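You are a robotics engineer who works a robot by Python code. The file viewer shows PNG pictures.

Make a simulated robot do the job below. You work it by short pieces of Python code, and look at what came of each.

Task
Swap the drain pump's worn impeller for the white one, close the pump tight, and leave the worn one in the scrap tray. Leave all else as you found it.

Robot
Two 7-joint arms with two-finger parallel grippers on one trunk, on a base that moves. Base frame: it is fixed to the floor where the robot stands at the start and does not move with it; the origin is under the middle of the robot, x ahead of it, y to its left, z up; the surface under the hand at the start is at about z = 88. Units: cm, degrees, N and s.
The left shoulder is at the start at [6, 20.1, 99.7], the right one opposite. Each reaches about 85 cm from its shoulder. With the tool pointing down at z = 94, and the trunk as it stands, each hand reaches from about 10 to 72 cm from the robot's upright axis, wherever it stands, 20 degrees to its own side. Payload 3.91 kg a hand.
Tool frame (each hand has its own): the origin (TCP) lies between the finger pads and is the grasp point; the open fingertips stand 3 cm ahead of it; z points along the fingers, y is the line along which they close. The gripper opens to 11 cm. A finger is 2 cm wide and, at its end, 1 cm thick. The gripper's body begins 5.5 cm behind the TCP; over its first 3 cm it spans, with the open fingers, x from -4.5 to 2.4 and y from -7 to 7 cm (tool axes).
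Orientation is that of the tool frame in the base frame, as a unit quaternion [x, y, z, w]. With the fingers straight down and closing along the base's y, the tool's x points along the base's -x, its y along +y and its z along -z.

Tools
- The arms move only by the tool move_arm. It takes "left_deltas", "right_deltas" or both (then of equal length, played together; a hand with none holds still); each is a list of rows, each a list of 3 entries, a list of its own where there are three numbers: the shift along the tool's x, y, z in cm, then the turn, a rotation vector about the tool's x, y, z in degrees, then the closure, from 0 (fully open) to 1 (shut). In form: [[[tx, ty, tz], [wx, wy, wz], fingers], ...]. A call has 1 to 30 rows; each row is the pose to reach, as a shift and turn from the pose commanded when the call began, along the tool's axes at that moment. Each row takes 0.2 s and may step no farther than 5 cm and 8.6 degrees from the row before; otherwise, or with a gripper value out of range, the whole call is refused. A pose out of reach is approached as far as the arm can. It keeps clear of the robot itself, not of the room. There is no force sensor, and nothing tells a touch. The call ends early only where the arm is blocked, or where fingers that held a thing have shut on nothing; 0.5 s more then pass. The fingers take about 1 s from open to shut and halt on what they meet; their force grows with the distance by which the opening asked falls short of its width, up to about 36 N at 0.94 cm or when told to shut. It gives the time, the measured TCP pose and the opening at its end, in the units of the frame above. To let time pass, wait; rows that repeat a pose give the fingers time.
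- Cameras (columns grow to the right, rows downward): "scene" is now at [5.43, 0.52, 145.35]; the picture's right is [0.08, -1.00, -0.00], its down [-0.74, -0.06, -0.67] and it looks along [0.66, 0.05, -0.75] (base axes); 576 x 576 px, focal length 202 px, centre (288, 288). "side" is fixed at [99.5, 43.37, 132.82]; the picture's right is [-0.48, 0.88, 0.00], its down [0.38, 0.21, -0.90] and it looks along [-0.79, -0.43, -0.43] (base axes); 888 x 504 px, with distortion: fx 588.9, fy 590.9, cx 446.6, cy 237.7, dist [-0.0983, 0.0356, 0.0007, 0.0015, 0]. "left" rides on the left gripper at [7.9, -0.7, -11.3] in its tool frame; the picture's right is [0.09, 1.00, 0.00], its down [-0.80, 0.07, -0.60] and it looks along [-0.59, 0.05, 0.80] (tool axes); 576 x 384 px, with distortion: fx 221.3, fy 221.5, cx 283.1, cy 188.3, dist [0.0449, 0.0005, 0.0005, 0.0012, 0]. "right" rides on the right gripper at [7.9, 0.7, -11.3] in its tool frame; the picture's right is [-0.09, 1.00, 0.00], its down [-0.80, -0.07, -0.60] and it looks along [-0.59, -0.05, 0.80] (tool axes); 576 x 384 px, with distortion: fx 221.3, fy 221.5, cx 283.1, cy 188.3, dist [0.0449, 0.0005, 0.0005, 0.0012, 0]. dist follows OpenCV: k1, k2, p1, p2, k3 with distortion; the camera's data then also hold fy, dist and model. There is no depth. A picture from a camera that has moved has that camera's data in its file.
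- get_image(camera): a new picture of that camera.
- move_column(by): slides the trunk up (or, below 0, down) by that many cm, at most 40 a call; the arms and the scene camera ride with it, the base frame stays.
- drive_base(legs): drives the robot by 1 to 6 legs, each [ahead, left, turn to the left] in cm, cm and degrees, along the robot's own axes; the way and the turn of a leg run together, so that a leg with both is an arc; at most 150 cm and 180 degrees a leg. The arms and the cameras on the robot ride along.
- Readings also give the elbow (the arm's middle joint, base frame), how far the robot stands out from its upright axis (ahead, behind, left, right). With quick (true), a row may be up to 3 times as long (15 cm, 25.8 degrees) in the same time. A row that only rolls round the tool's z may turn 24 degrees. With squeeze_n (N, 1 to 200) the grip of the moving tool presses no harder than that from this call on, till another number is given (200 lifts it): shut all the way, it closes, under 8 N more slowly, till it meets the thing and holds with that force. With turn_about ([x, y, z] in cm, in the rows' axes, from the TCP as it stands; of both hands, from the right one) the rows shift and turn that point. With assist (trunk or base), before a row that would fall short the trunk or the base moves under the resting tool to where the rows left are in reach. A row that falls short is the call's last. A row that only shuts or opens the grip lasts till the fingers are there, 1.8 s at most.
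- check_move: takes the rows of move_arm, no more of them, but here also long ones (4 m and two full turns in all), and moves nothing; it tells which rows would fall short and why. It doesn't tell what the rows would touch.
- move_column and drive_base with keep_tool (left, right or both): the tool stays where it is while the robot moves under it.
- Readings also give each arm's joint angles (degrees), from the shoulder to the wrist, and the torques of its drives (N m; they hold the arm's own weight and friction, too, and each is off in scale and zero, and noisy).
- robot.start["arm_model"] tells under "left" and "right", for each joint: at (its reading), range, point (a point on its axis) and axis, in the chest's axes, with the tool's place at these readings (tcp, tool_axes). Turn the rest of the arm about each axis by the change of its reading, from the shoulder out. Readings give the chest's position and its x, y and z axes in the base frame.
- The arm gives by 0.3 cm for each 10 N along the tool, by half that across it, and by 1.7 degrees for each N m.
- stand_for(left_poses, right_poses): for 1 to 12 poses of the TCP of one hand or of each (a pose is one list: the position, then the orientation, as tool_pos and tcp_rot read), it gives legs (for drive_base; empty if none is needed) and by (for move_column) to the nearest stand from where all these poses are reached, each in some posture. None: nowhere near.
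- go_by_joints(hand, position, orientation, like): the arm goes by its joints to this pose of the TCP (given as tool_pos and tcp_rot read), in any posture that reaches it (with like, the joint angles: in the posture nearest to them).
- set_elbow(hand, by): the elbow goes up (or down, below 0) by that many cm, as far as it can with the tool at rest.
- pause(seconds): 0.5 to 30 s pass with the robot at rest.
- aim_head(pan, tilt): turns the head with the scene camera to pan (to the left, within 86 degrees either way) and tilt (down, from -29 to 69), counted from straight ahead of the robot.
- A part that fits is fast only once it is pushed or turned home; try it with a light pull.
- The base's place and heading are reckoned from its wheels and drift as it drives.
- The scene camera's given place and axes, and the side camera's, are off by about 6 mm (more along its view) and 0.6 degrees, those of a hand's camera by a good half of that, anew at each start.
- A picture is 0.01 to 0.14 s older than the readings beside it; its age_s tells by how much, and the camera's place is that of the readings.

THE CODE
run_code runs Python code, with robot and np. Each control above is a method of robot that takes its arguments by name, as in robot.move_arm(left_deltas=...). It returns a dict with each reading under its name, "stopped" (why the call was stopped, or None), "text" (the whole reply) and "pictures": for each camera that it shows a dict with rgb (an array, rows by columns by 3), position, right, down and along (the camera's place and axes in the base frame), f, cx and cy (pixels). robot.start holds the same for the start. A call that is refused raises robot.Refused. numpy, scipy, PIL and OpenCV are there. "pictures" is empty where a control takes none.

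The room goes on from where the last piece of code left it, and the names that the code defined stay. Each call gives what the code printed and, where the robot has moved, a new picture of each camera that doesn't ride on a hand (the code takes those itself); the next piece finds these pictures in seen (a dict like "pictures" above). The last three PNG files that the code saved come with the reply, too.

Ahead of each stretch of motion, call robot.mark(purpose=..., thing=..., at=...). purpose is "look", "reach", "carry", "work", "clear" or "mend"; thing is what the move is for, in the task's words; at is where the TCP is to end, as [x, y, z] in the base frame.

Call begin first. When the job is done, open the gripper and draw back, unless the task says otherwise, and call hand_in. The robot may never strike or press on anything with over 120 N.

Request:
begin()

```text
The code runs in /workdir/runs/start0.
time_s: 0.0
left_tool_pos: [44.53, 0.19, 111.13]
left_tcp_rot: [0.0, 1.0, 0.0, -0.001]
left_opening: 11.0
left_joint angles: [-38.6, 31.8, -1.6, 68.4, -15.1, 92.2, 38.2]
left_joint torques: [-4.91, -12.01, 1.1, -6.01, 0.24, -0.12, -0.09]
left_elbow: [19.81, 19.86, 130.53]
right_tool_pos: [32.73, -39.49, 110.99]
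right_tcp_rot: [0.001, 1.0, 0.0, -0.001]
right_opening: 11.0
right_joint angles: [16.3, -5.8, 1.0, 90.3, -19.2, 89.9, -16.2]
right_joint torques: [-0.35, -6.49, 1.92, -6.32, -0.09, -0.03, 0.01]
right_elbow: [2.72, -30.83, 131.63]
trunk travel left (down, up): [-44.1, 14.9]
robot x, y, heading: [0.15, -0.18, 0.0]
stands out: [49.8, 28.7, 29.8, 46.6]
chest position: [0.05, -0.14, 99.65]
chest axes: [[1.0, 0.0, -0.0013], [0.0, 1.0, 0.0008], [0.0013, -0.0008, 1.0]]
head pan, tilt: [4.4, 48.1]
at 0 s; pictures: scene, side
```

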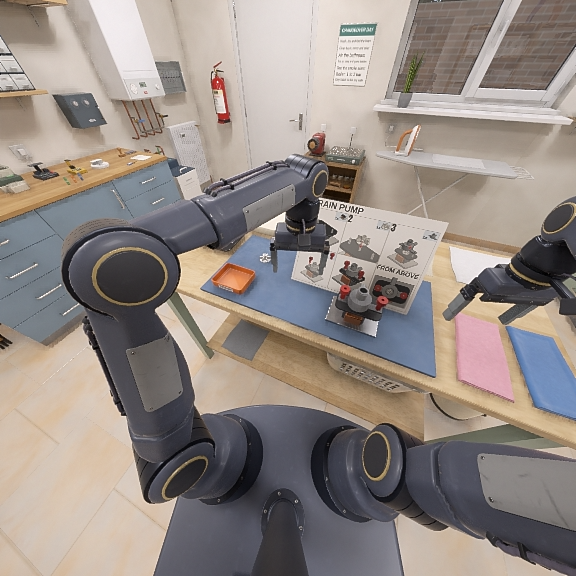

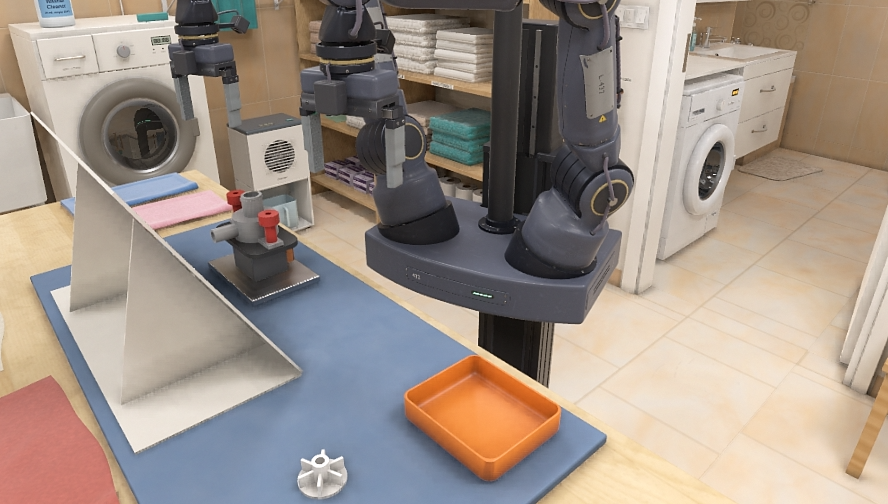

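```python
from PIL import Image
import cv2, json
print(robot.start.keys())
print(robot.start['arm_model'])
def save(p,name,box=None,s=1):
    a = p['rgb'] if isinstance(p,dict) else p
    im=Image.fromarray(np.asarray(a).astype(np.uint8))
    if box: im=im.crop(box)
    if s!=1: im=im.resize((int(im.width*s),int(im.height*s)),Image.LANCZOS)
    im.save(name)
P0={}
for c in ['scene','side','left','right']:
    r=robot.get_image(camera=c); P0[c]=r['pictures'][c]
    print(c,{k:v for k,v in P0[c].items() if k!='rgb'})
save(P0['scene'],'a.png',(280,185,460,345),6)
save(P0['left'],'b.png',None,2)
save(P0['right'],'c.png',None,2)
```

```text
dict_keys(['stopped', 'text', 'time_s', 'left_tool_pos', 'left_tcp_rot', 'left_opening', 'left_joint angles', 'left_joint torques', 'left_elbow', 'right_tool_pos', 'right_tcp_rot', 'right_opening', 'right_joint angles', 'right_joint torques', 'right_elbow', 'trunk travel left (down, up)', 'robot x, y, heading', 'stands out', 'chest position', 'chest axes', 'head pan, tilt', 'pictures', 'arm_model'])
{'left': {'at': [-38.56, 31.76, -1.57, 68.37, -15.06, 92.18, 38.2], 'range': [[-129.0, 129.0], [-84.0, 118.0], [-147.0, 147.0], [2.0, 152.0], [-164.0, 164.0], [-115.0, 115.0], [-172.0, 172.0]], 'point': [[5.89, 14.69, -15.1], [5.87, 20.22, 0.01], [10.03, 20.06, 9.26], [19.74, 19.69, 30.83], [27.58, 13.52, 31.23], [44.24, 0.41, 32.08], [44.25, 0.4, 25.08]], 'axis': [[-0.0013, 0.3437, 0.9391], [0.6237, 0.7343, -0.2679], [-0.4104, 0.0159, -0.9118], [0.6053, 0.7526, -0.2593], [-0.7853, 0.6178, -0.04], [0.6183, 0.7859, 0.0003], [-0.0017, 0.001, 1.0]], 'slides': [False, False, False, False, False, False, False], 'tcp': [44.27, 0.39, 11.58], 'tool_axes': [[-1.0, 0.0, -0.0017], [0.0, 1.0, -0.001], [0.0017, -0.001, -1.0]]}, 'right': {'at': [16.3, -5.8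, 0.97, 90.34, -19.19, 89.92, -16.24], 'range': [[-129.0, 129.0], [-84.0, 118.0], [-147.0, 147.0], [2.0, 152.0], [-164.0, 164.0], [-115.0, 115.0], [-172.0, 172.0]], 'point': [[5.89, -14.55, -15.08], [5.87, -20.06, 0.05], [4.87, -23.24, 9.62], [2.55, -30.66, 31.97], [12.13, -33.46, 31.97], [32.5, -39.39, 31.99], [32.51, -39.39, 24.99]], 'axis': [[0.0013, 0.3421, -0.9397], [0.2802, 0.9019, 0.3287], [-0.0982, -0.3137, 0.9444], [0.2641, 0.9068, 0.3287], [0.9601, -0.2798, 0.0006], [0.2798, 0.9601, 0.0], [0.0018, -0.0005, -1.0]], 'slides': [False, False, False, False, False, False, False], 'tcp': [32.54, -39.4, 11.49], 'tool_axes': [[-1.0, 0.0001, -0.0018], [0.0001, 1.0, -0.0005], [0.0018, -0.0005, -1.0]]}}
scene {'position': array([  5.43,   0.52, 145.35]), 'right': array([ 7.73e-02, -9.97e-01, -9.00e-04]), 'down': array([-0.7433, -0.057 , -0.6665]), 'along': array([ 0.6644,  0.0522, -0.7455]), 'f': 202.5, 'cx': 288.0, 'cy': 288.0, 'age_s': 0.023}
side {'position': array([ 99.5 ,  43.37, 132.82]), 'right': array([-0.4799,  0.8773,  0.    ]), 'down': array([ 0.3801,  0.2079, -0.9013]), 'along': array([-0.7907, -0.4326, -0.4332]), 'f': 588.9, 'cx': 446.6, 'cy': 237.7, 'fy': 590.9, 'dist': array([-0.0983,  0.0356,  0.0007,  0.0015,  0.    ]), 'model': 'radial', 'age_s': 0.025}
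left {'position': array([ 36.82,  -0.61, 122.43]), 'right': array([-8.770e-02,  9.961e-01,  1.000e-04]), 'down': array([0.8007, 0.0705, 0.5949]), 'along': array([ 0.5925,  0.0523, -0.8038]), 'f': 221.3, 'cx': 283.1, 'cy': 188.3, 'fy': 221.5, 'dist': array([0.0449, 0.0005, 0.0005, 0.0012, 0.    ]), 'model': 'radial', 'age_s': 0.029}
right {'position': array([ 25.03, -38.77, 122.3 ]), 'right': array([0.0878, 0.9961, 0.002 ]), 'down': array([ 0.8018, -0.0718,  0.5932]), 'along': array([ 0.5911, -0.0505, -0.805 ]), 'f': 221.3, 'cx': 283.1, 'cy': 188.3, 'fy': 221.5, 'dist': array([0.0449, 0.0005, 0.0005, 0.0012, 0.    ]), 'model': 'radial', 'age_s': 0.013}
at 0 s; pictures: a.png, b.png, c.png
```

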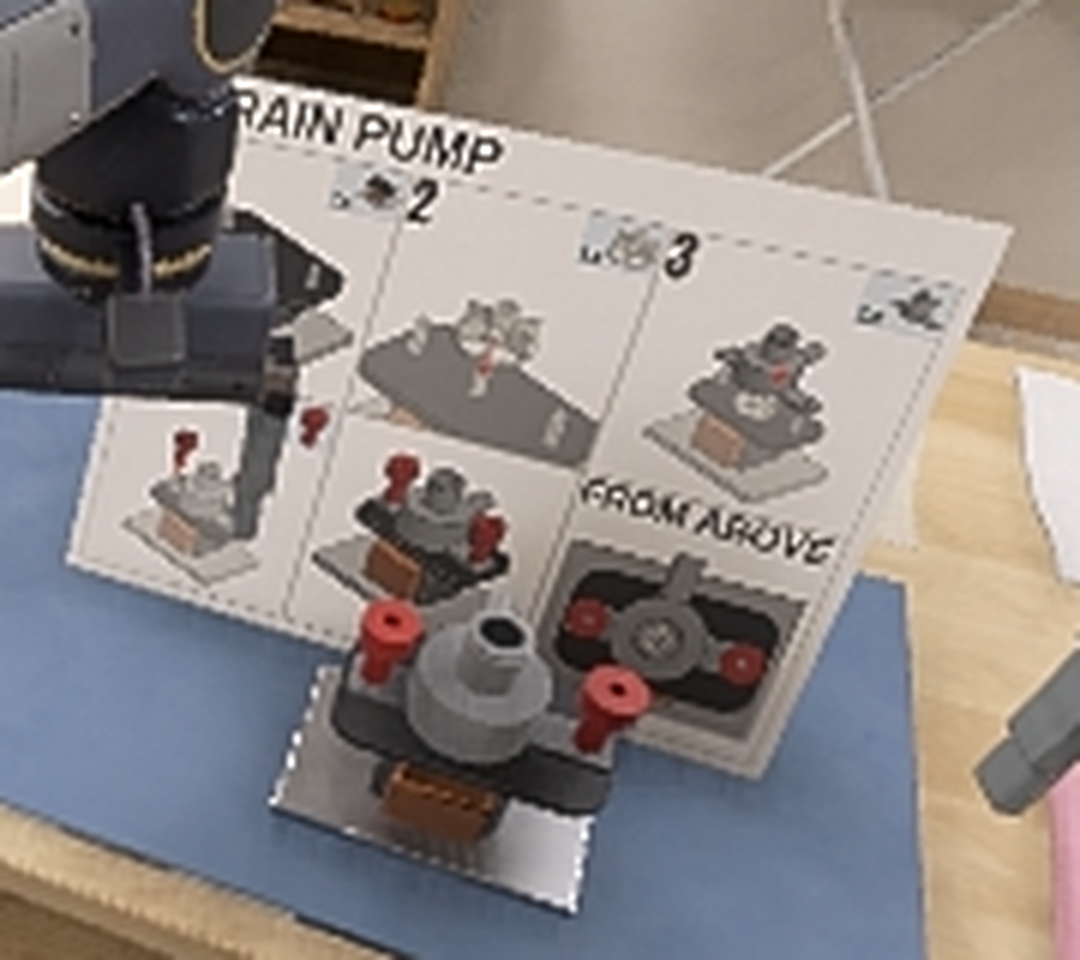

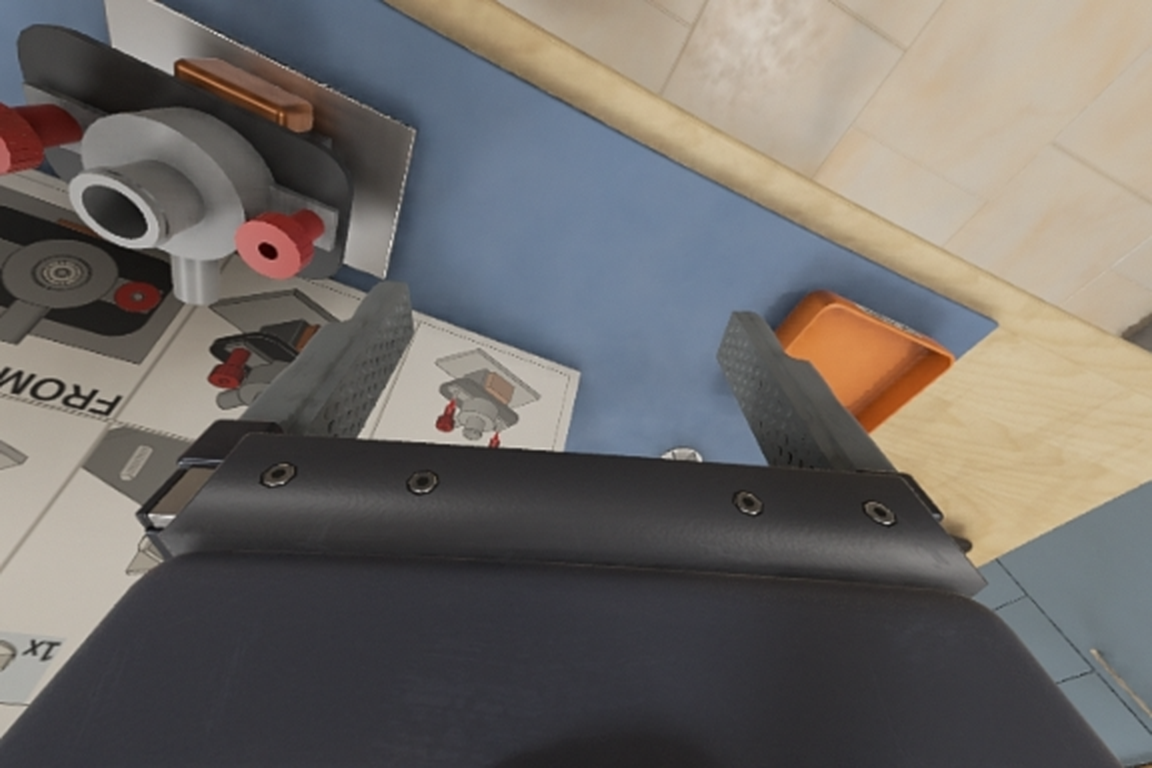

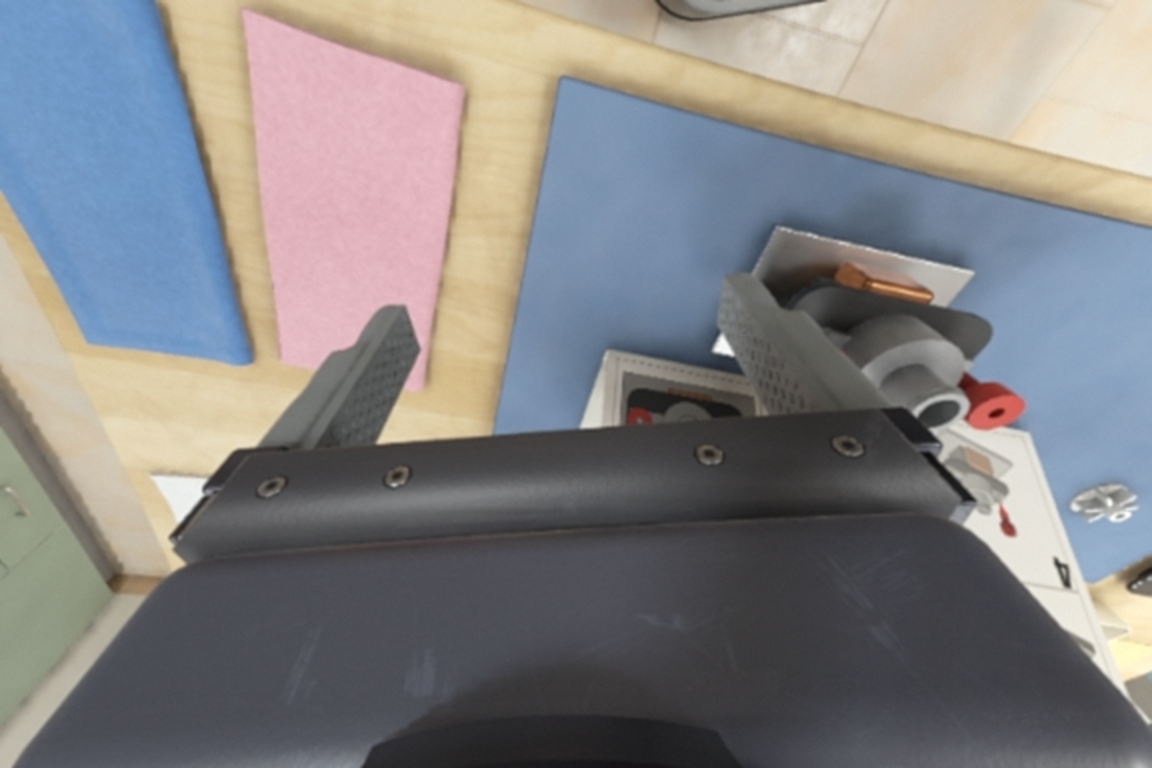

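```python
save(P0['side'],'a.png',(190,170,340,310),7)
save(P0['side'],'b.png',(280,435,370,504),10)
save(P0['left'],'c.png',(0,0,300,260),4)
```

```text
at 0 s; pictures: a.png, b.png, c.png
```

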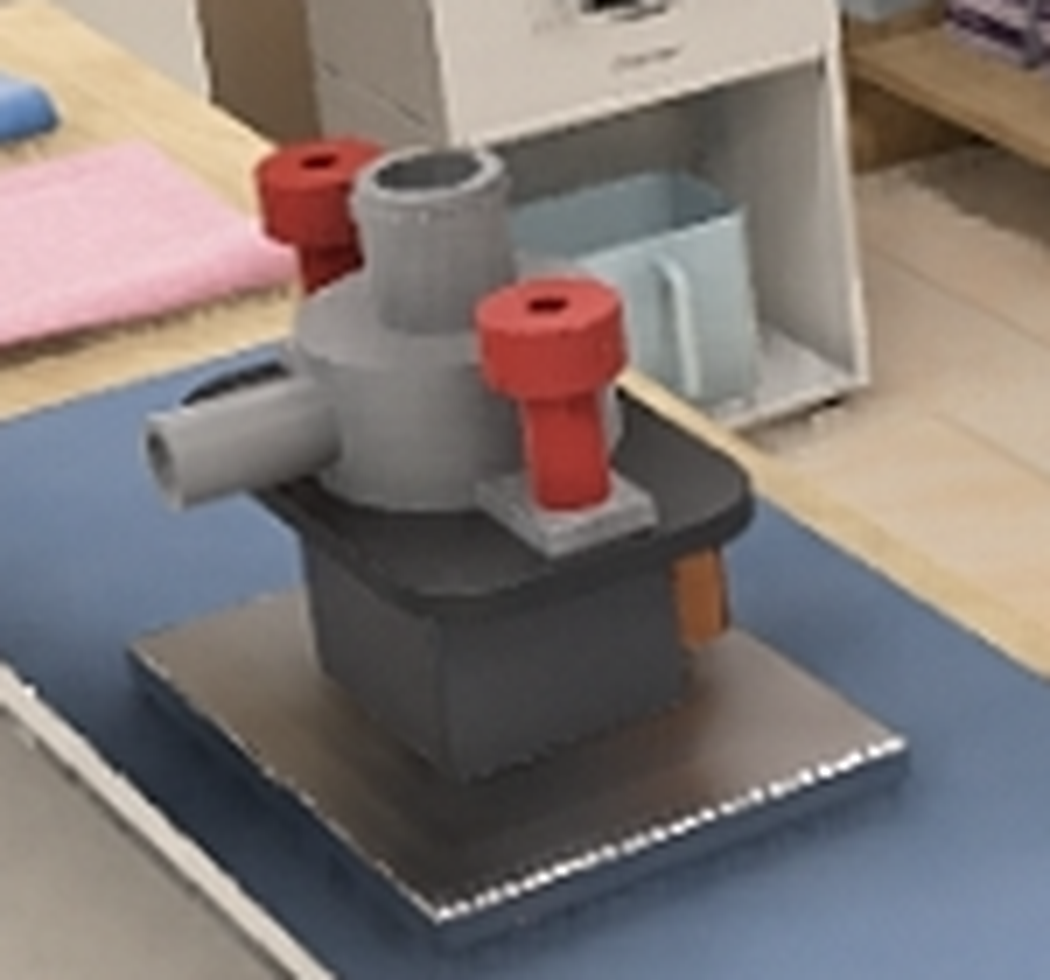

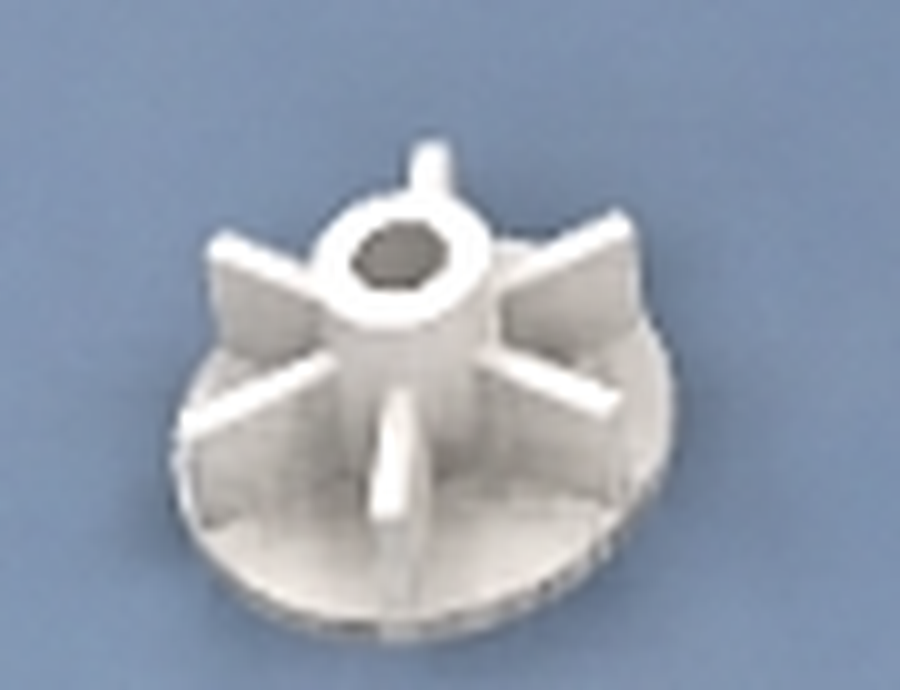

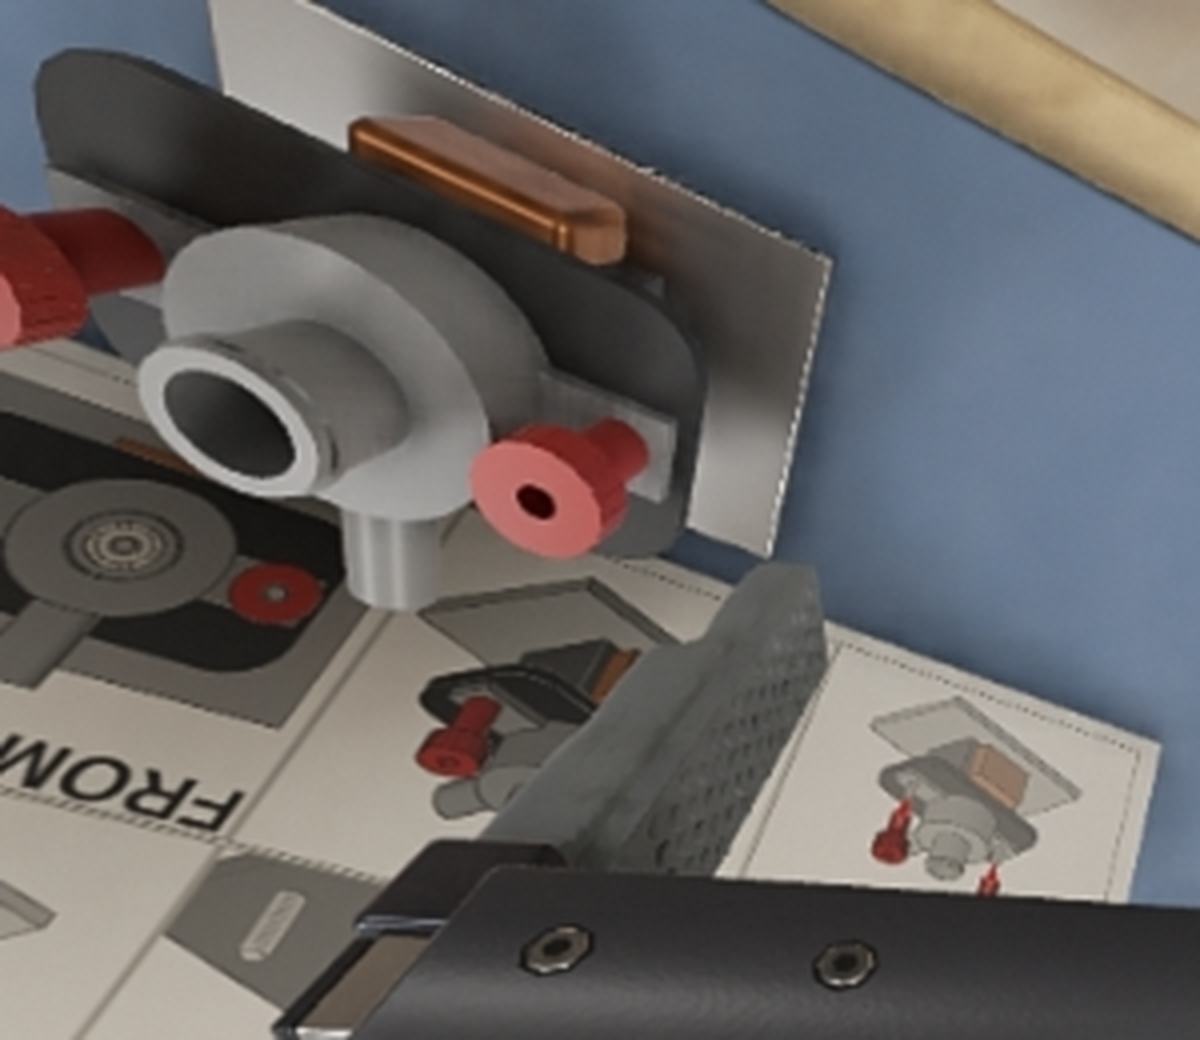

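```python
from scipy.spatial.transform import Rotation as R, Slerp
from scipy.optimize import least_squares
np.set_printoptions(precision=2,suppress=True,linewidth=150)
def KD(p):
    K=np.array([[p['f'],0,p['cx']],[0,p.get('fy',p['f']),p['cy']],[0,0,1.]])
    return K,np.array(p.get('dist',np.zeros(5)),float)
def Rc(p):
    M=np.array([p['right'],p['down'],p['along']],float)
    u,s,vt=np.linalg.svd(M); return u@vt
def ray(p,uv):
    K,D=KD(p)
    n=cv2.undistortPoints(np.array([[uv]],float),K,D)[0,0]
    d=Rc(p).T@np.array([n[0],n[1],1]); return np.array(p['position'],float),d/np.linalg.norm(d)
def proj(p,X):
    K,D=KD(p); X=np.atleast_2d(np.array(X,float))
    Xc=(X-p['position'])@Rc(p).T
    return cv2.projectPoints(Xc,np.zeros(3),np.zeros(3),K,D)[0][:,0]
def onz(p,uv,z):
    o,d=ray(p,uv); return o+d*(z-o[2])/d[2]
def tri(obs):
    A=np.zeros((3,3));b=np.zeros(3)
    for p,uv in obs:
        o,d=ray(p,uv);M=np.eye(3)-np.outer(d,d);A+=M;b+=M@o
    X=np.linalg.solve(A,b)
    return X,[np.round(proj(p,X)[0]-uv,1).tolist() for p,uv in obs]
S,D_,L,Rr=P0['scene'],P0['side'],P0['left'],P0['right']
print('nutL',tri([(S,(345.2,288.7)),(D_,(268.3,213.4)),(L,(133.75,125)),(Rr,(499,205))]))
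print('nutL',tri([(L,(133.75,125)),(Rr,(499,205))]))
print('nutR',tri([(S,(383,300)),(D_,(235.7,193))]))
print('inlet',tri([(S,(363.7,290.3)),(D_,(251.4,194.6)),(L,(57,105)),(Rr,(469,204))]))
print('inlet',tri([(L,(57,105)),(Rr,(469,204))]))
print('imp',tri([(D_,(320,460.5)),(Rr,(561,257.5)),(S,(264.5,256))]))
print('plate corners')
print(tri([(D_,(190+905/7,170+742/7)),(L,(830/4,262/4)),(S,(280+272/6,185+803/6)),(Rr,(487,135.5))]))
print(tri([(D_,(190+438/7,170+915/7)),(L,(770/4,555/4))]))
print(tri([(S,(280+575/6,185+910/6)),(Rr,(388.5,113.5))]))
print('mat corner',tri([(D_,(606,435)),(L,(498,161)),(S,(200.5,288.5))]))
print('card bl',tri([(D_,(302,373)),(L,(290,186)),(S,(280+68/6,185+560/6))]))
print('card tr',tri([(D_,(31,113)),(S,(280+1012/6,185+228/6))]))
print('card br',tri([(Rr,(304,175)),(S,(280+760/6,185+778/6))]))
save(S,'a.png',(190,220,320,320),8)
save(Rr,'b.png',(340,90,576,290),5)
save(D_,'c.png',(0,90,640,504),2)
```

```text
nutL (array([ 46.11, -13.8 , 100.86]), [[2.3, 0.1], [1.3, -0.1], [7.3, -1.1], [0.6, 2.8]])
nutL (array([ 45.86, -14.21, 101.07]), [[0.9, -3.3], [-0.7, 2.6]])
nutR (array([ 42.95, -23.53, 100.8 ]), [[0.8, -0.7], [1.6, 1.2]])
inlet (array([ 44.47, -18.53, 102.23]), [[2.5, 0.5], [1.0, -0.3], [10.8, 0.1], [1.7, 3.5]])
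inlet (array([ 44.16, -19.  , 102.4 ]), [[1.0, -3.8], [-0.6, 2.8]])
imp (array([70.7 , 15.01, 91.47]), [[6.0, 1.2], [-0.2, 0.8], [1.0, -0.3]])
plate corners
(array([42.09, -9.34, 90.08]), [[1.1, 0.7], [3.8, 0.0], [2.2, 0.8], [1.2, 2.5]])
(array([ 52.22, -13.15,  90.29]), [[-0.7, -0.3], [0.6, -0.4]])
(array([ 37.47, -24.01,  88.95]), [[0.2, 0.9], [0.3, 1.7]])
mat corner (array([52.64, 36.42, 89.27]), [[2.0, 0.0], [1.0, 0.3], [0.9, 0.2]])
card bl (array([60.29,  3.07, 89.67]), [[1.2, 0.6], [1.9, -0.1], [1.2, -0.2]])
card tr (array([ 60.73, -40.84, 115.16]), [[1.6, 2.1], [0.8, -1.1]])
card br (array([ 47.75, -36.8 ,  87.68]), [[0.0, 0.0], [0.0, 0.0]])
at 0 s; pictures: a.png, b.png, c.png
```

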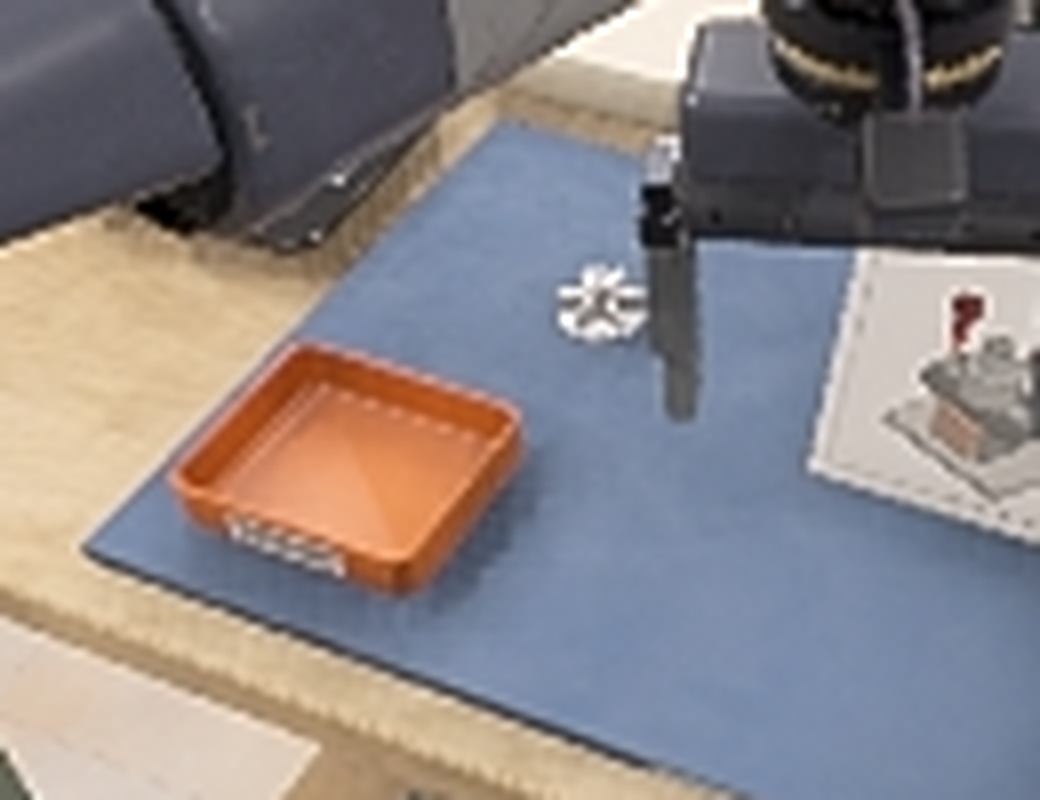

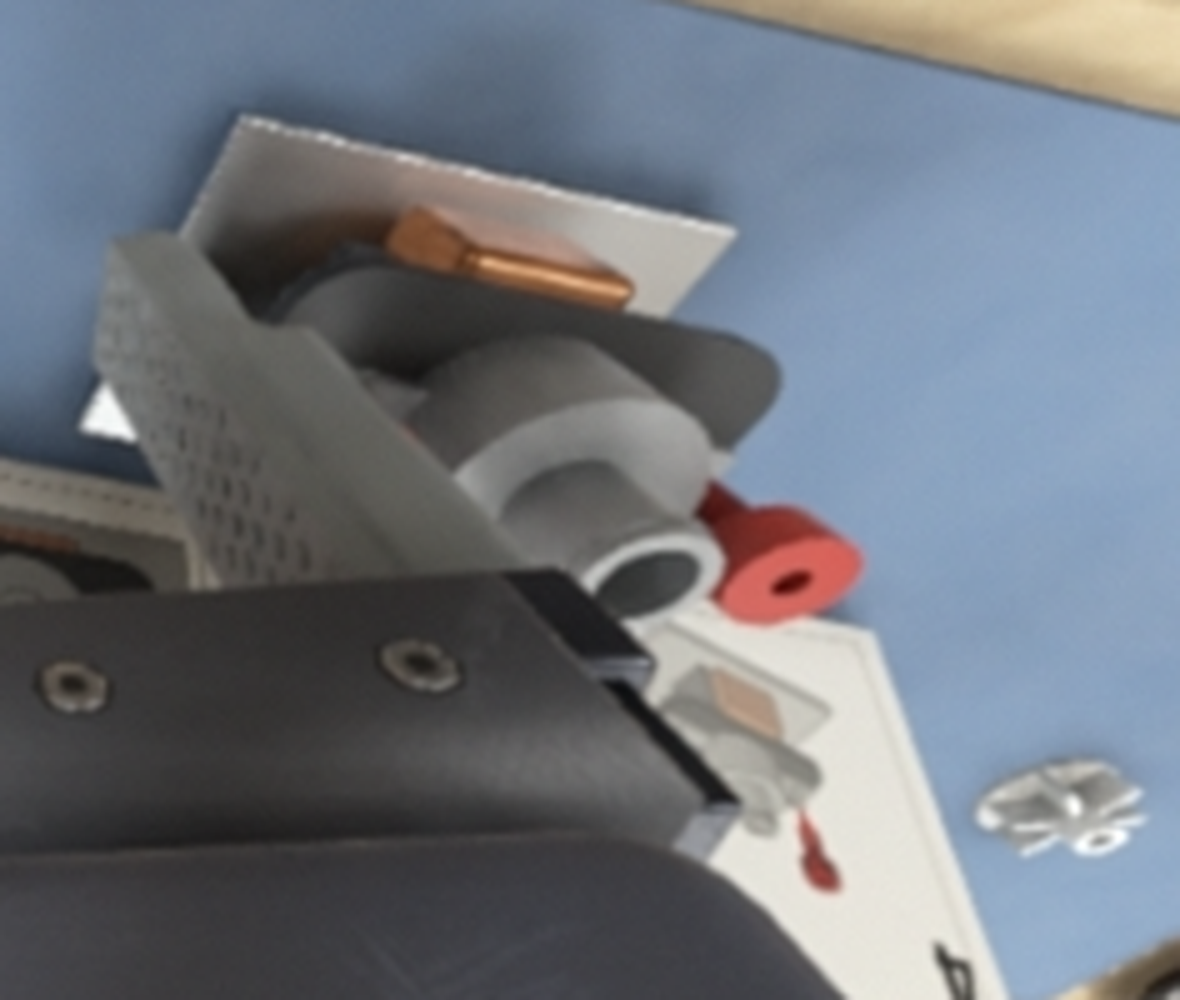

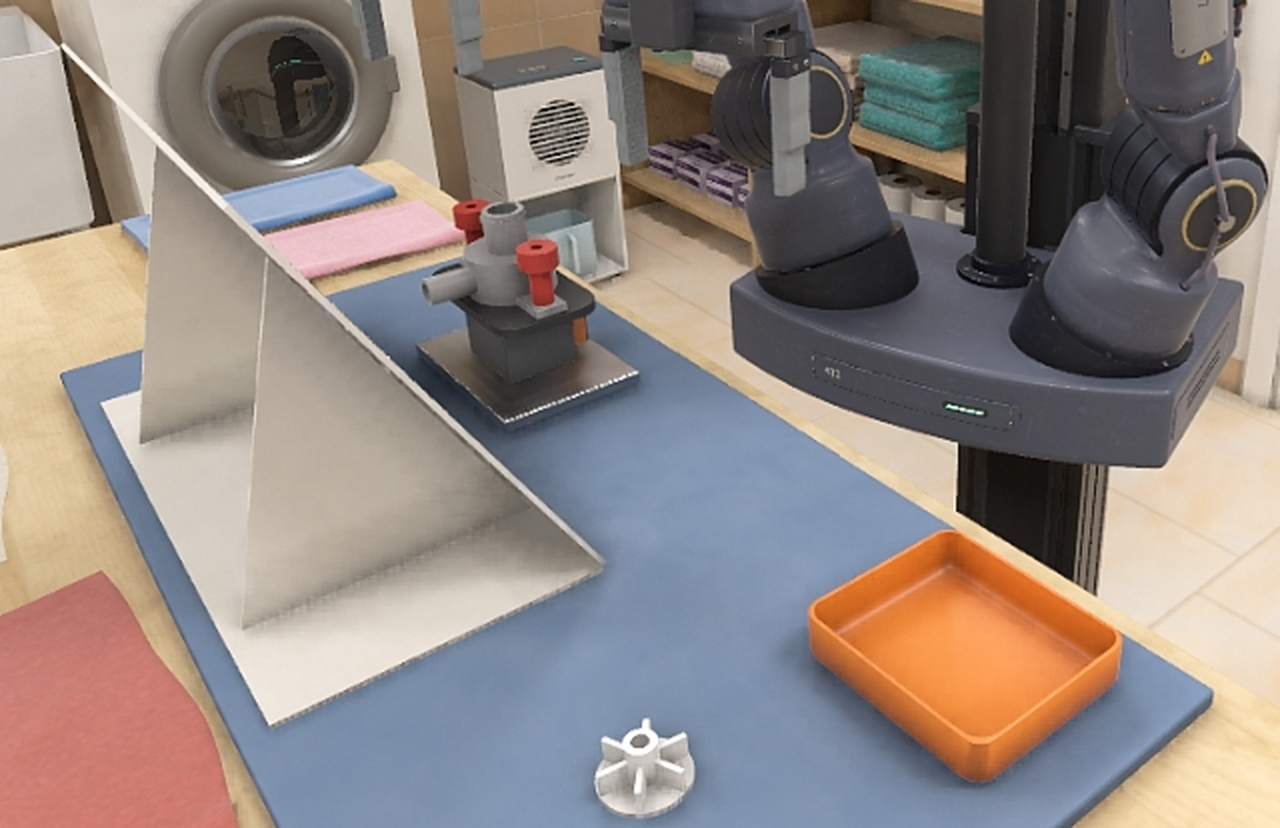

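```python
def grab(c,n=4):
    rs=[robot.get_image(camera=c) for i in range(n)]
    p=dict(rs[-1]['pictures'][c]); p['rgb']=np.mean([r['pictures'][c]['rgb'] for r in rs],0).round().astype(np.uint8)
    p['r']={k:v for k,v in rs[-1].items() if k not in('pictures',)}; p['cam']=c
    return p
def zoom(p,name,box,s,pts=None,step=10):
    a=np.asarray(p['rgb'])[box[1]:box[3],box[0]:box[2]]
    im=cv2.resize(a,None,fx=s,fy=s,interpolation=cv2.INTER_CUBIC)
    f=lambda u,v:(int(round((u-box[0]+.5)*s-.5)),int(round((v-box[1]+.5)*s-.5)))
    if step:
        for u in range((box[0]//step+1)*step,box[2],step):
            x,_=f(u,0); cv2.line(im,(x,0),(x,8),(255,255,0),1); cv2.putText(im,str(u),(x-12,20),0,.4,(255,255,0),1)
        for v in range((box[1]//step+1)*step,box[3],step):
            _,y=f(0,v); cv2.line(im,(0,y),(8,y),(255,255,0),1); cv2.putText(im,str(v),(10,y+4),0,.4,(255,255,0),1)
    if pts is not None:
        for q in pts:
            if abs(q[0])<5000 and abs(q[1])<5000: cv2.circle(im,f(*q),1,(0,255,0),-1)
    if name: Image.fromarray(im).save(name)
    return im
for c in P0: P0[c]=grab(c)
print(P0['left']['r'])
zoom(P0['left'],'a.png',(100,125,230,235),8)
zoom(P0['left'],'b.png',(340,140,470,250),8)
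zoom(P0['side'],'c.png',(285,60,425,200),7)
```

```text
{'stopped': None, 'text': 'taken', 'taken': ''}
at 0 s; pictures: a.png, b.png, c.png
```

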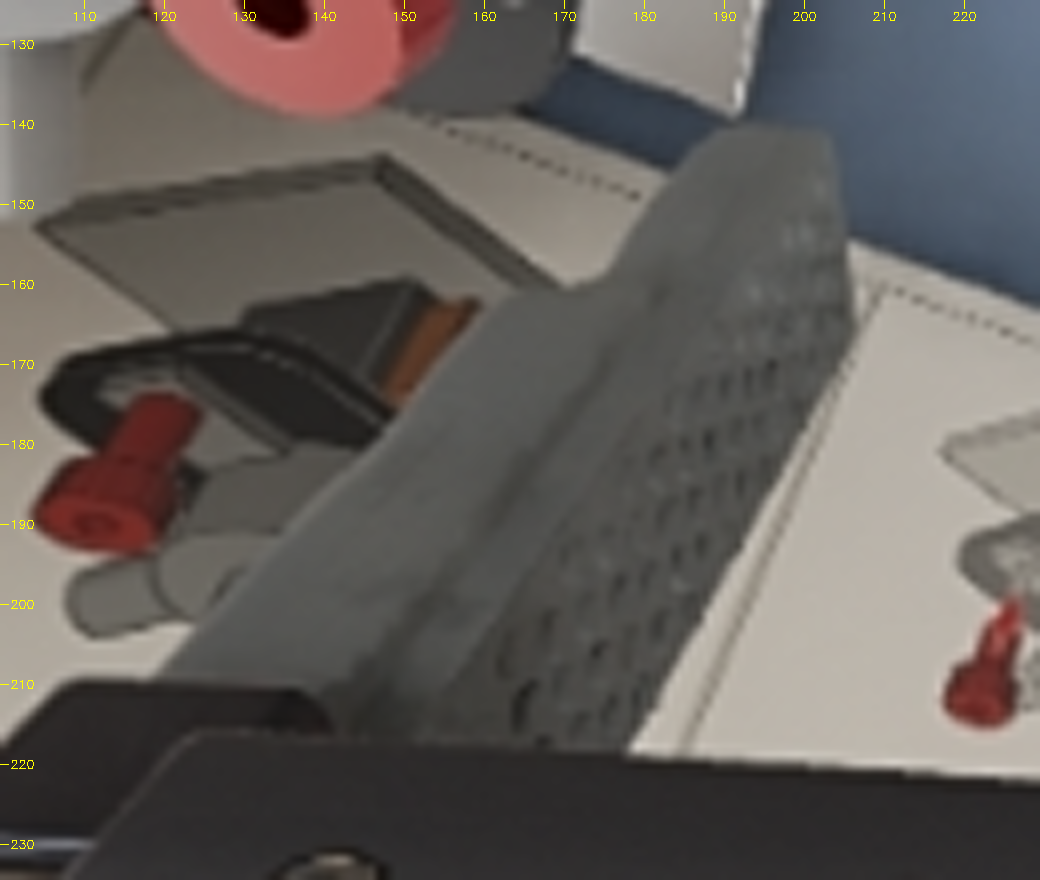

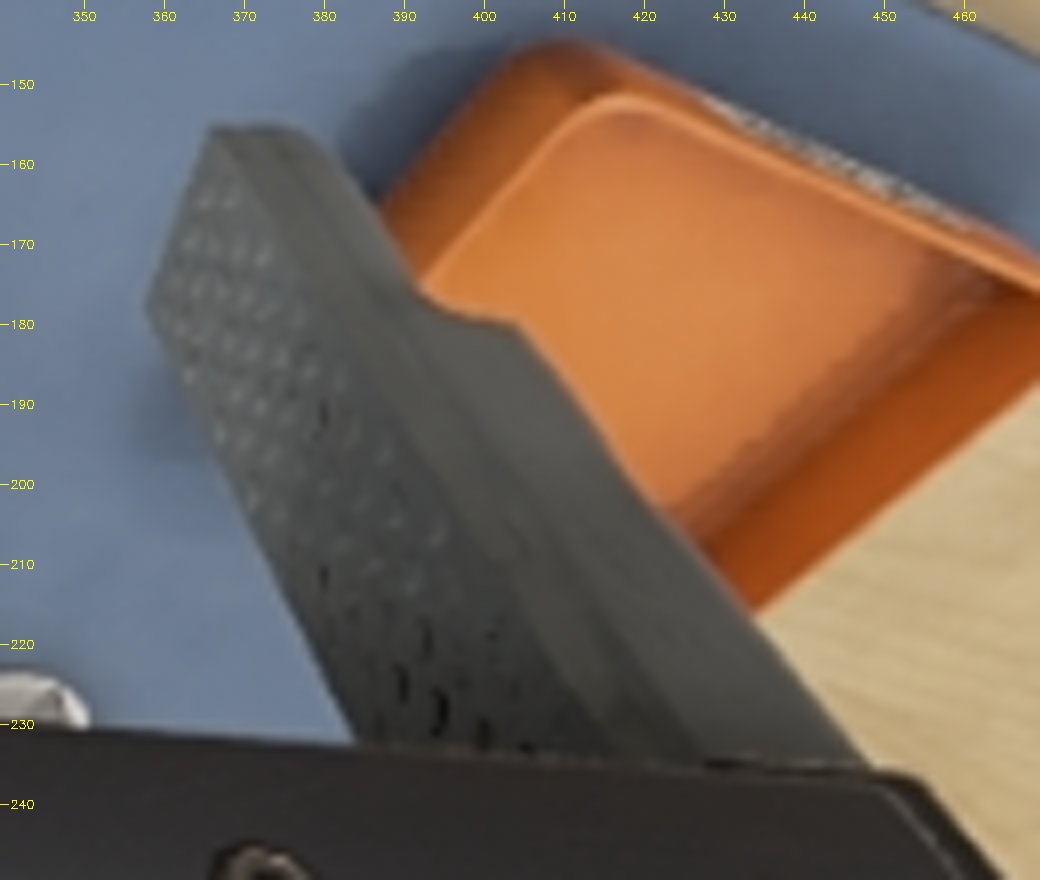

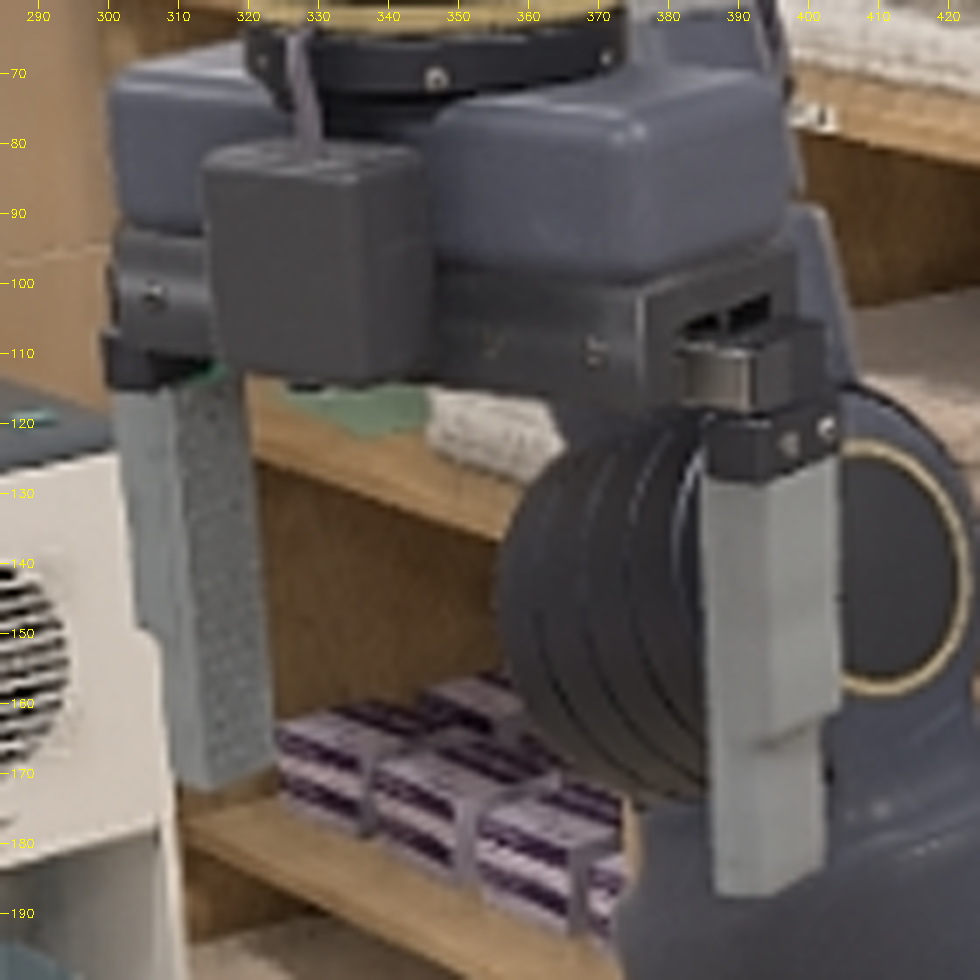

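```python
last=dict(robot.start)
def pose(h,r=None):
    r=r or last
    return np.array(r[h+'_tool_pos'],float),R.from_quat(r[h+'_tcp_rot'])
tips=np.array([[1,-5.5,3],[-1,-5.5,3],[1,5.5,3],[-1,5.5,3]])
for h in ['left','right']:
    t,Q=pose(h); p=P0[h]
    print(h,Q.inv().apply(p['position']-t), np.round(Rc(p)@Q.as_matrix(),4).tolist())
    print(proj(p,t+Q.apply(tips)))
zoom(P0['right'],'a.png',(100,135,230,255),8)
zoom(P0['right'],'b.png',(340,125,470,245),8)
```

```text
left [  7.73  -0.8  -11.28] [[0.0877, 0.9961, 0.0001], [-0.7995, 0.0705, -0.5965], [-0.5942, 0.0523, 0.8026]]
[[205.98 137.5 ]
 [209.33 162.96]
 [363.43 150.25]
 [355.34 173.96]]
right [  7.72   0.7  -11.29] [[-0.0858, 0.9963, -0.0021], [-0.8008, -0.0702, -0.5948], [-0.5928, -0.0493, 0.8038]]
[[203.65 150.44]
 [211.58 174.14]
 [361.1  137.68]
 [357.64 163.16]]
at 0 s; pictures: a.png, b.png
```

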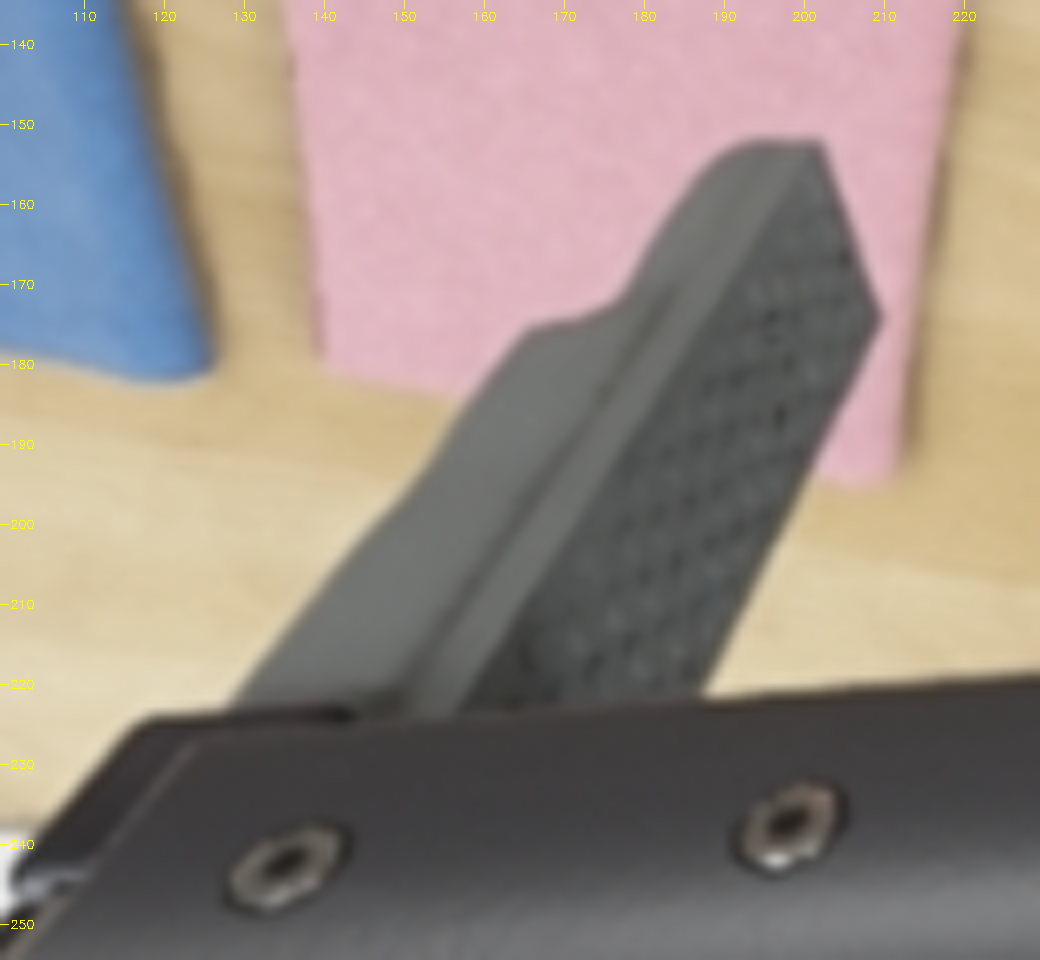

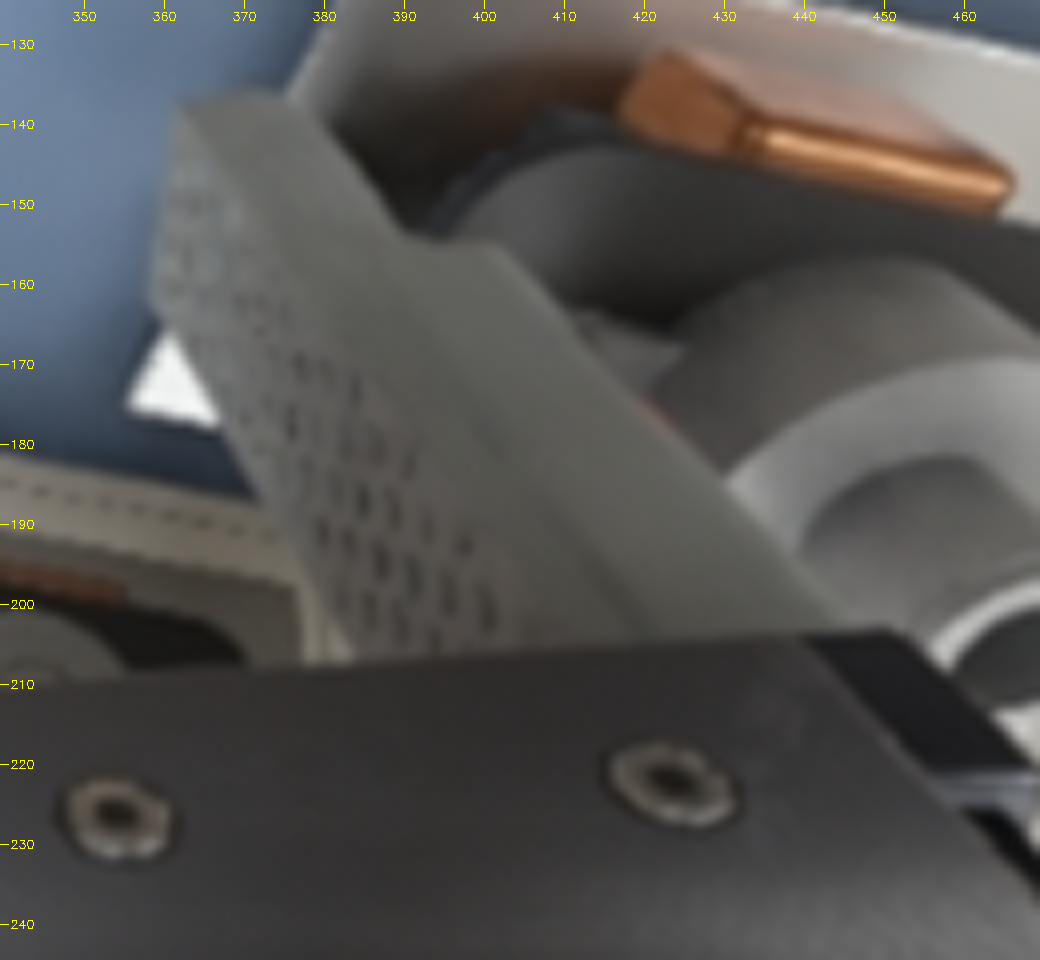

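```python
Q0=R.from_quat([0,1,0,0])
def Qy(psi): return R.from_euler('z',psi,degrees=True)*Q0
cmd={h:dict(p=pose(h)[0].copy(),yaw=0.0,g=0.0) for h in ['left','right']}
log=[]
def g_of(w): return float(np.clip(1-w/11,0,1))
def plan(h,wps,v=3.0,w=8.3):
    # wps: dicts with p, yaw, g (each optional), n (rows), v, w
    c=dict(cmd[h]); out=[]
    for wp in wps:
        p=np.array(wp.get('p',c['p']),float); 
        if 'z' in wp: p=np.array([p[0],p[1],wp['z']])
        y=wp.get('yaw',c['yaw']); g=wp.get('g',c['g'])
        n=max(wp.get('n',1),int(np.ceil(np.linalg.norm(p-c['p'])/wp.get('v',v)-1e-6)),int(np.ceil(abs(y-c['yaw'])/wp.get('w',w)-1e-6)))
        for i in range(1,n+1):
            s=i/n; out.append(dict(p=c['p']+s*(p-c['p']),yaw=c['yaw']+s*(y-c['yaw']),g=g))
        c=dict(p=p,yaw=y,g=g)
    return out
def rows(h,pl):
    c=cmd[h]; Q=Qy(c['yaw'])
    return [[Q.inv().apply(q['p']-c['p']).tolist(),[0.,0.,float(-(q['yaw']-c['yaw']))],float(q['g'])] for q in pl]
def yaw_of(h,r=None):
    Q=pose(h,r)[1]; e=(Q*Qy(cmd[h]['yaw']).inv()).as_rotvec(degrees=True); return e
def status(h):
    r=last
    print(h,'t',r['time_s'],'pos',r[h+'_tool_pos'],'cmd',cmd[h]['p'],'yaw',round(cmd[h]['yaw'],1),'roterr',yaw_of(h),'open',r[h+'_opening'],'\n   q',r[h+'_joint angles'],'tau',r[h+'_joint torques'],'chest',r['chest position'],'stop',r['stopped'])
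def run(h,pl,quiet=False,**kw):
    global last
    while pl:
        ch,pl=pl[:30],pl[30:]
        r=robot.move_arm(**{h+'_deltas':rows(h,ch)},**kw)
        last={k:v for k,v in r.items() if k!='pictures'}
        cmd[h]=dict(ch[-1]); log.append((h,dict(cmd[h]),last))
        if r['stopped']:
            print('STOPPED',r['text']); break
    if not quiet: status(h)
    return r
def go(h,*wps,v=3.0,w=8.3,**kw): return run(h,plan(h,wps,v,w),**kw)
V={}
def snap(name,c,n=4):
    p=grab(c,n); p['r']=last; p['cmd']={h:dict(cmd[h]) for h in cmd}; V[name]=p; return p
for c,n in [('left','L0'),('right','R0'),('side','D0'),('scene','S0')]:
    P0[c]['r']=last; P0[c]['cmd']={h:dict(cmd[h]) for h in cmd}; V[n]=P0[c]
pl=plan('left',[dict(p=[45.3,-8,109.5],yaw=-100),dict(p=[45.9,-14,107],yaw=-200),dict(z=102.8)])
print(len(pl)); print(robot.check_move(left_deltas=rows('left',pl))['text'])
```

```text
28
every row is in reach
at 0 s; pictures: scene, side
```

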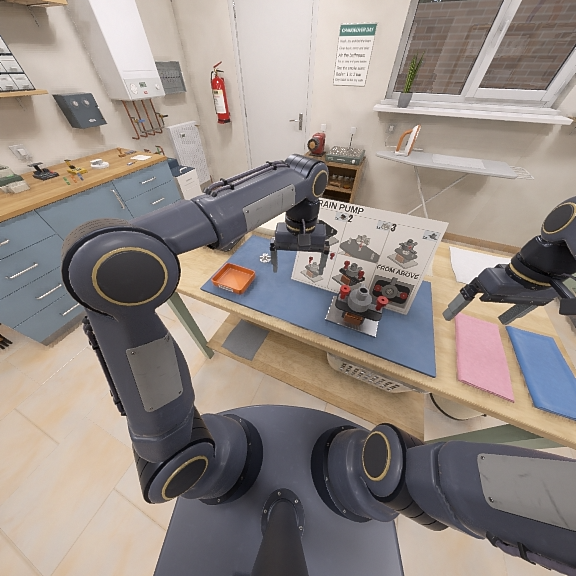

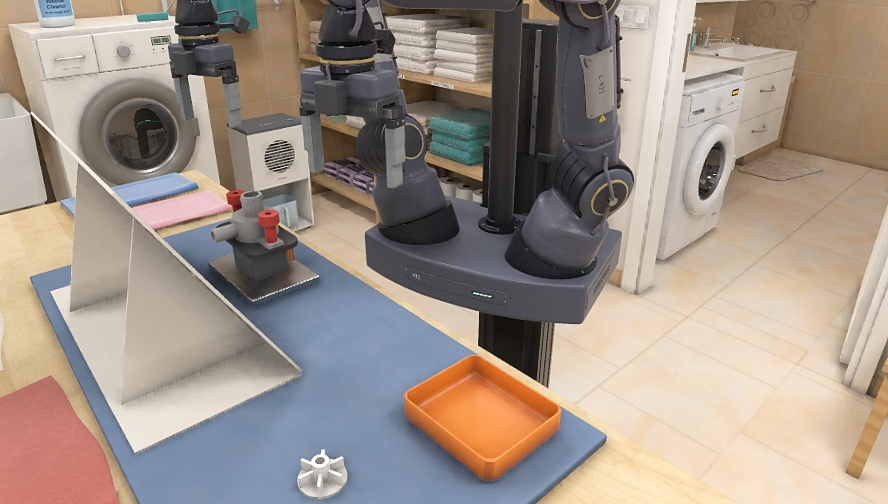

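```python
robot.mark(purpose='reach',thing="pump's left red nut",at=[45.9,-14.0,102.8])
go('left',dict(p=[45.7,-12.5,109],yaw=-107,g=g_of(6)))
p=snap('L1','left'); snap('D1','side'); snap('S1','scene')
t,Q=pose('left'); print(Q.inv().apply(p['position']-t), np.round(Rc(p)@Q.as_matrix(),4).tolist())
print(last['text'])
zoom(p,'a.png',(0,0,576,384),2,step=50)
zoom(p,'b.png',(190,80,390,240),6)
```

```text
left t 3.8 pos [45.57, -12.4, 109.03] cmd [ 45.7 -12.5 109. ] yaw -107.0 roterr [-0.07  0.09  0.17] open 5.96 
   q [-37.9, 50.9, 19.5, 49.0, -27.2, 98.0, -54.2] tau [-5.58, -16.96, 1.61, -5.77, 0.25, -0.15, -0.07] chest [0.06, -0.17, 99.65] stop None
[  7.97  -0.68 -11.41] [[0.0899, 0.996, 0.0001], [-0.8002, 0.0723, -0.5954], [-0.5929, 0.0534, 0.8035]]
time_s: 3.8
left_tool_pos: [45.57, -12.4, 109.03]
left_tcp_rot: [0.803, 0.596, -0.001, 0.0]
left_opening: 5.96
left_joint angles: [-37.9, 50.9, 19.5, 49.0, -27.2, 98.0, -54.2]
left_joint torques: [-5.58, -16.96, 1.61, -5.77, 0.25, -0.15, -0.07]
left_elbow: [26.56, 12.19, 125.31]
right_tool_pos: [32.72, -39.49, 111.0]
right_tcp_rot: [0.001, 1.0, 0.0, -0.001]
right_opening: 11.0
right_joint angles: [16.3, -5.8, 1.0, 90.3, -19.2, 90.0, -16.2]
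right_joint torques: [-0.31, -6.45, 1.99, -6.29, -0.09, -0.06, -0.01]
right_elbow: [2.72, -30.83, 131.63]
left joints allow a turn about the tool's z of: [130.0, -250.0]
trunk travel left (down, up): [-44.1, 14.9]
robot x, y, heading: [0.15, -0.18, 0.0]
stands out: [51.7, 28.7, 29.7, 46.6]
chest position: [0.06, -0.17, 99.65]
chest axes: [[1.0, 0.0, -0.0014], [0.0, 1.0, 0.0011], [0.0014, -0.0011, 1.0]]
head pan, tilt: [4.4, 48.1]
at 4 s; pictures: scene, side, a.png, b.png
```

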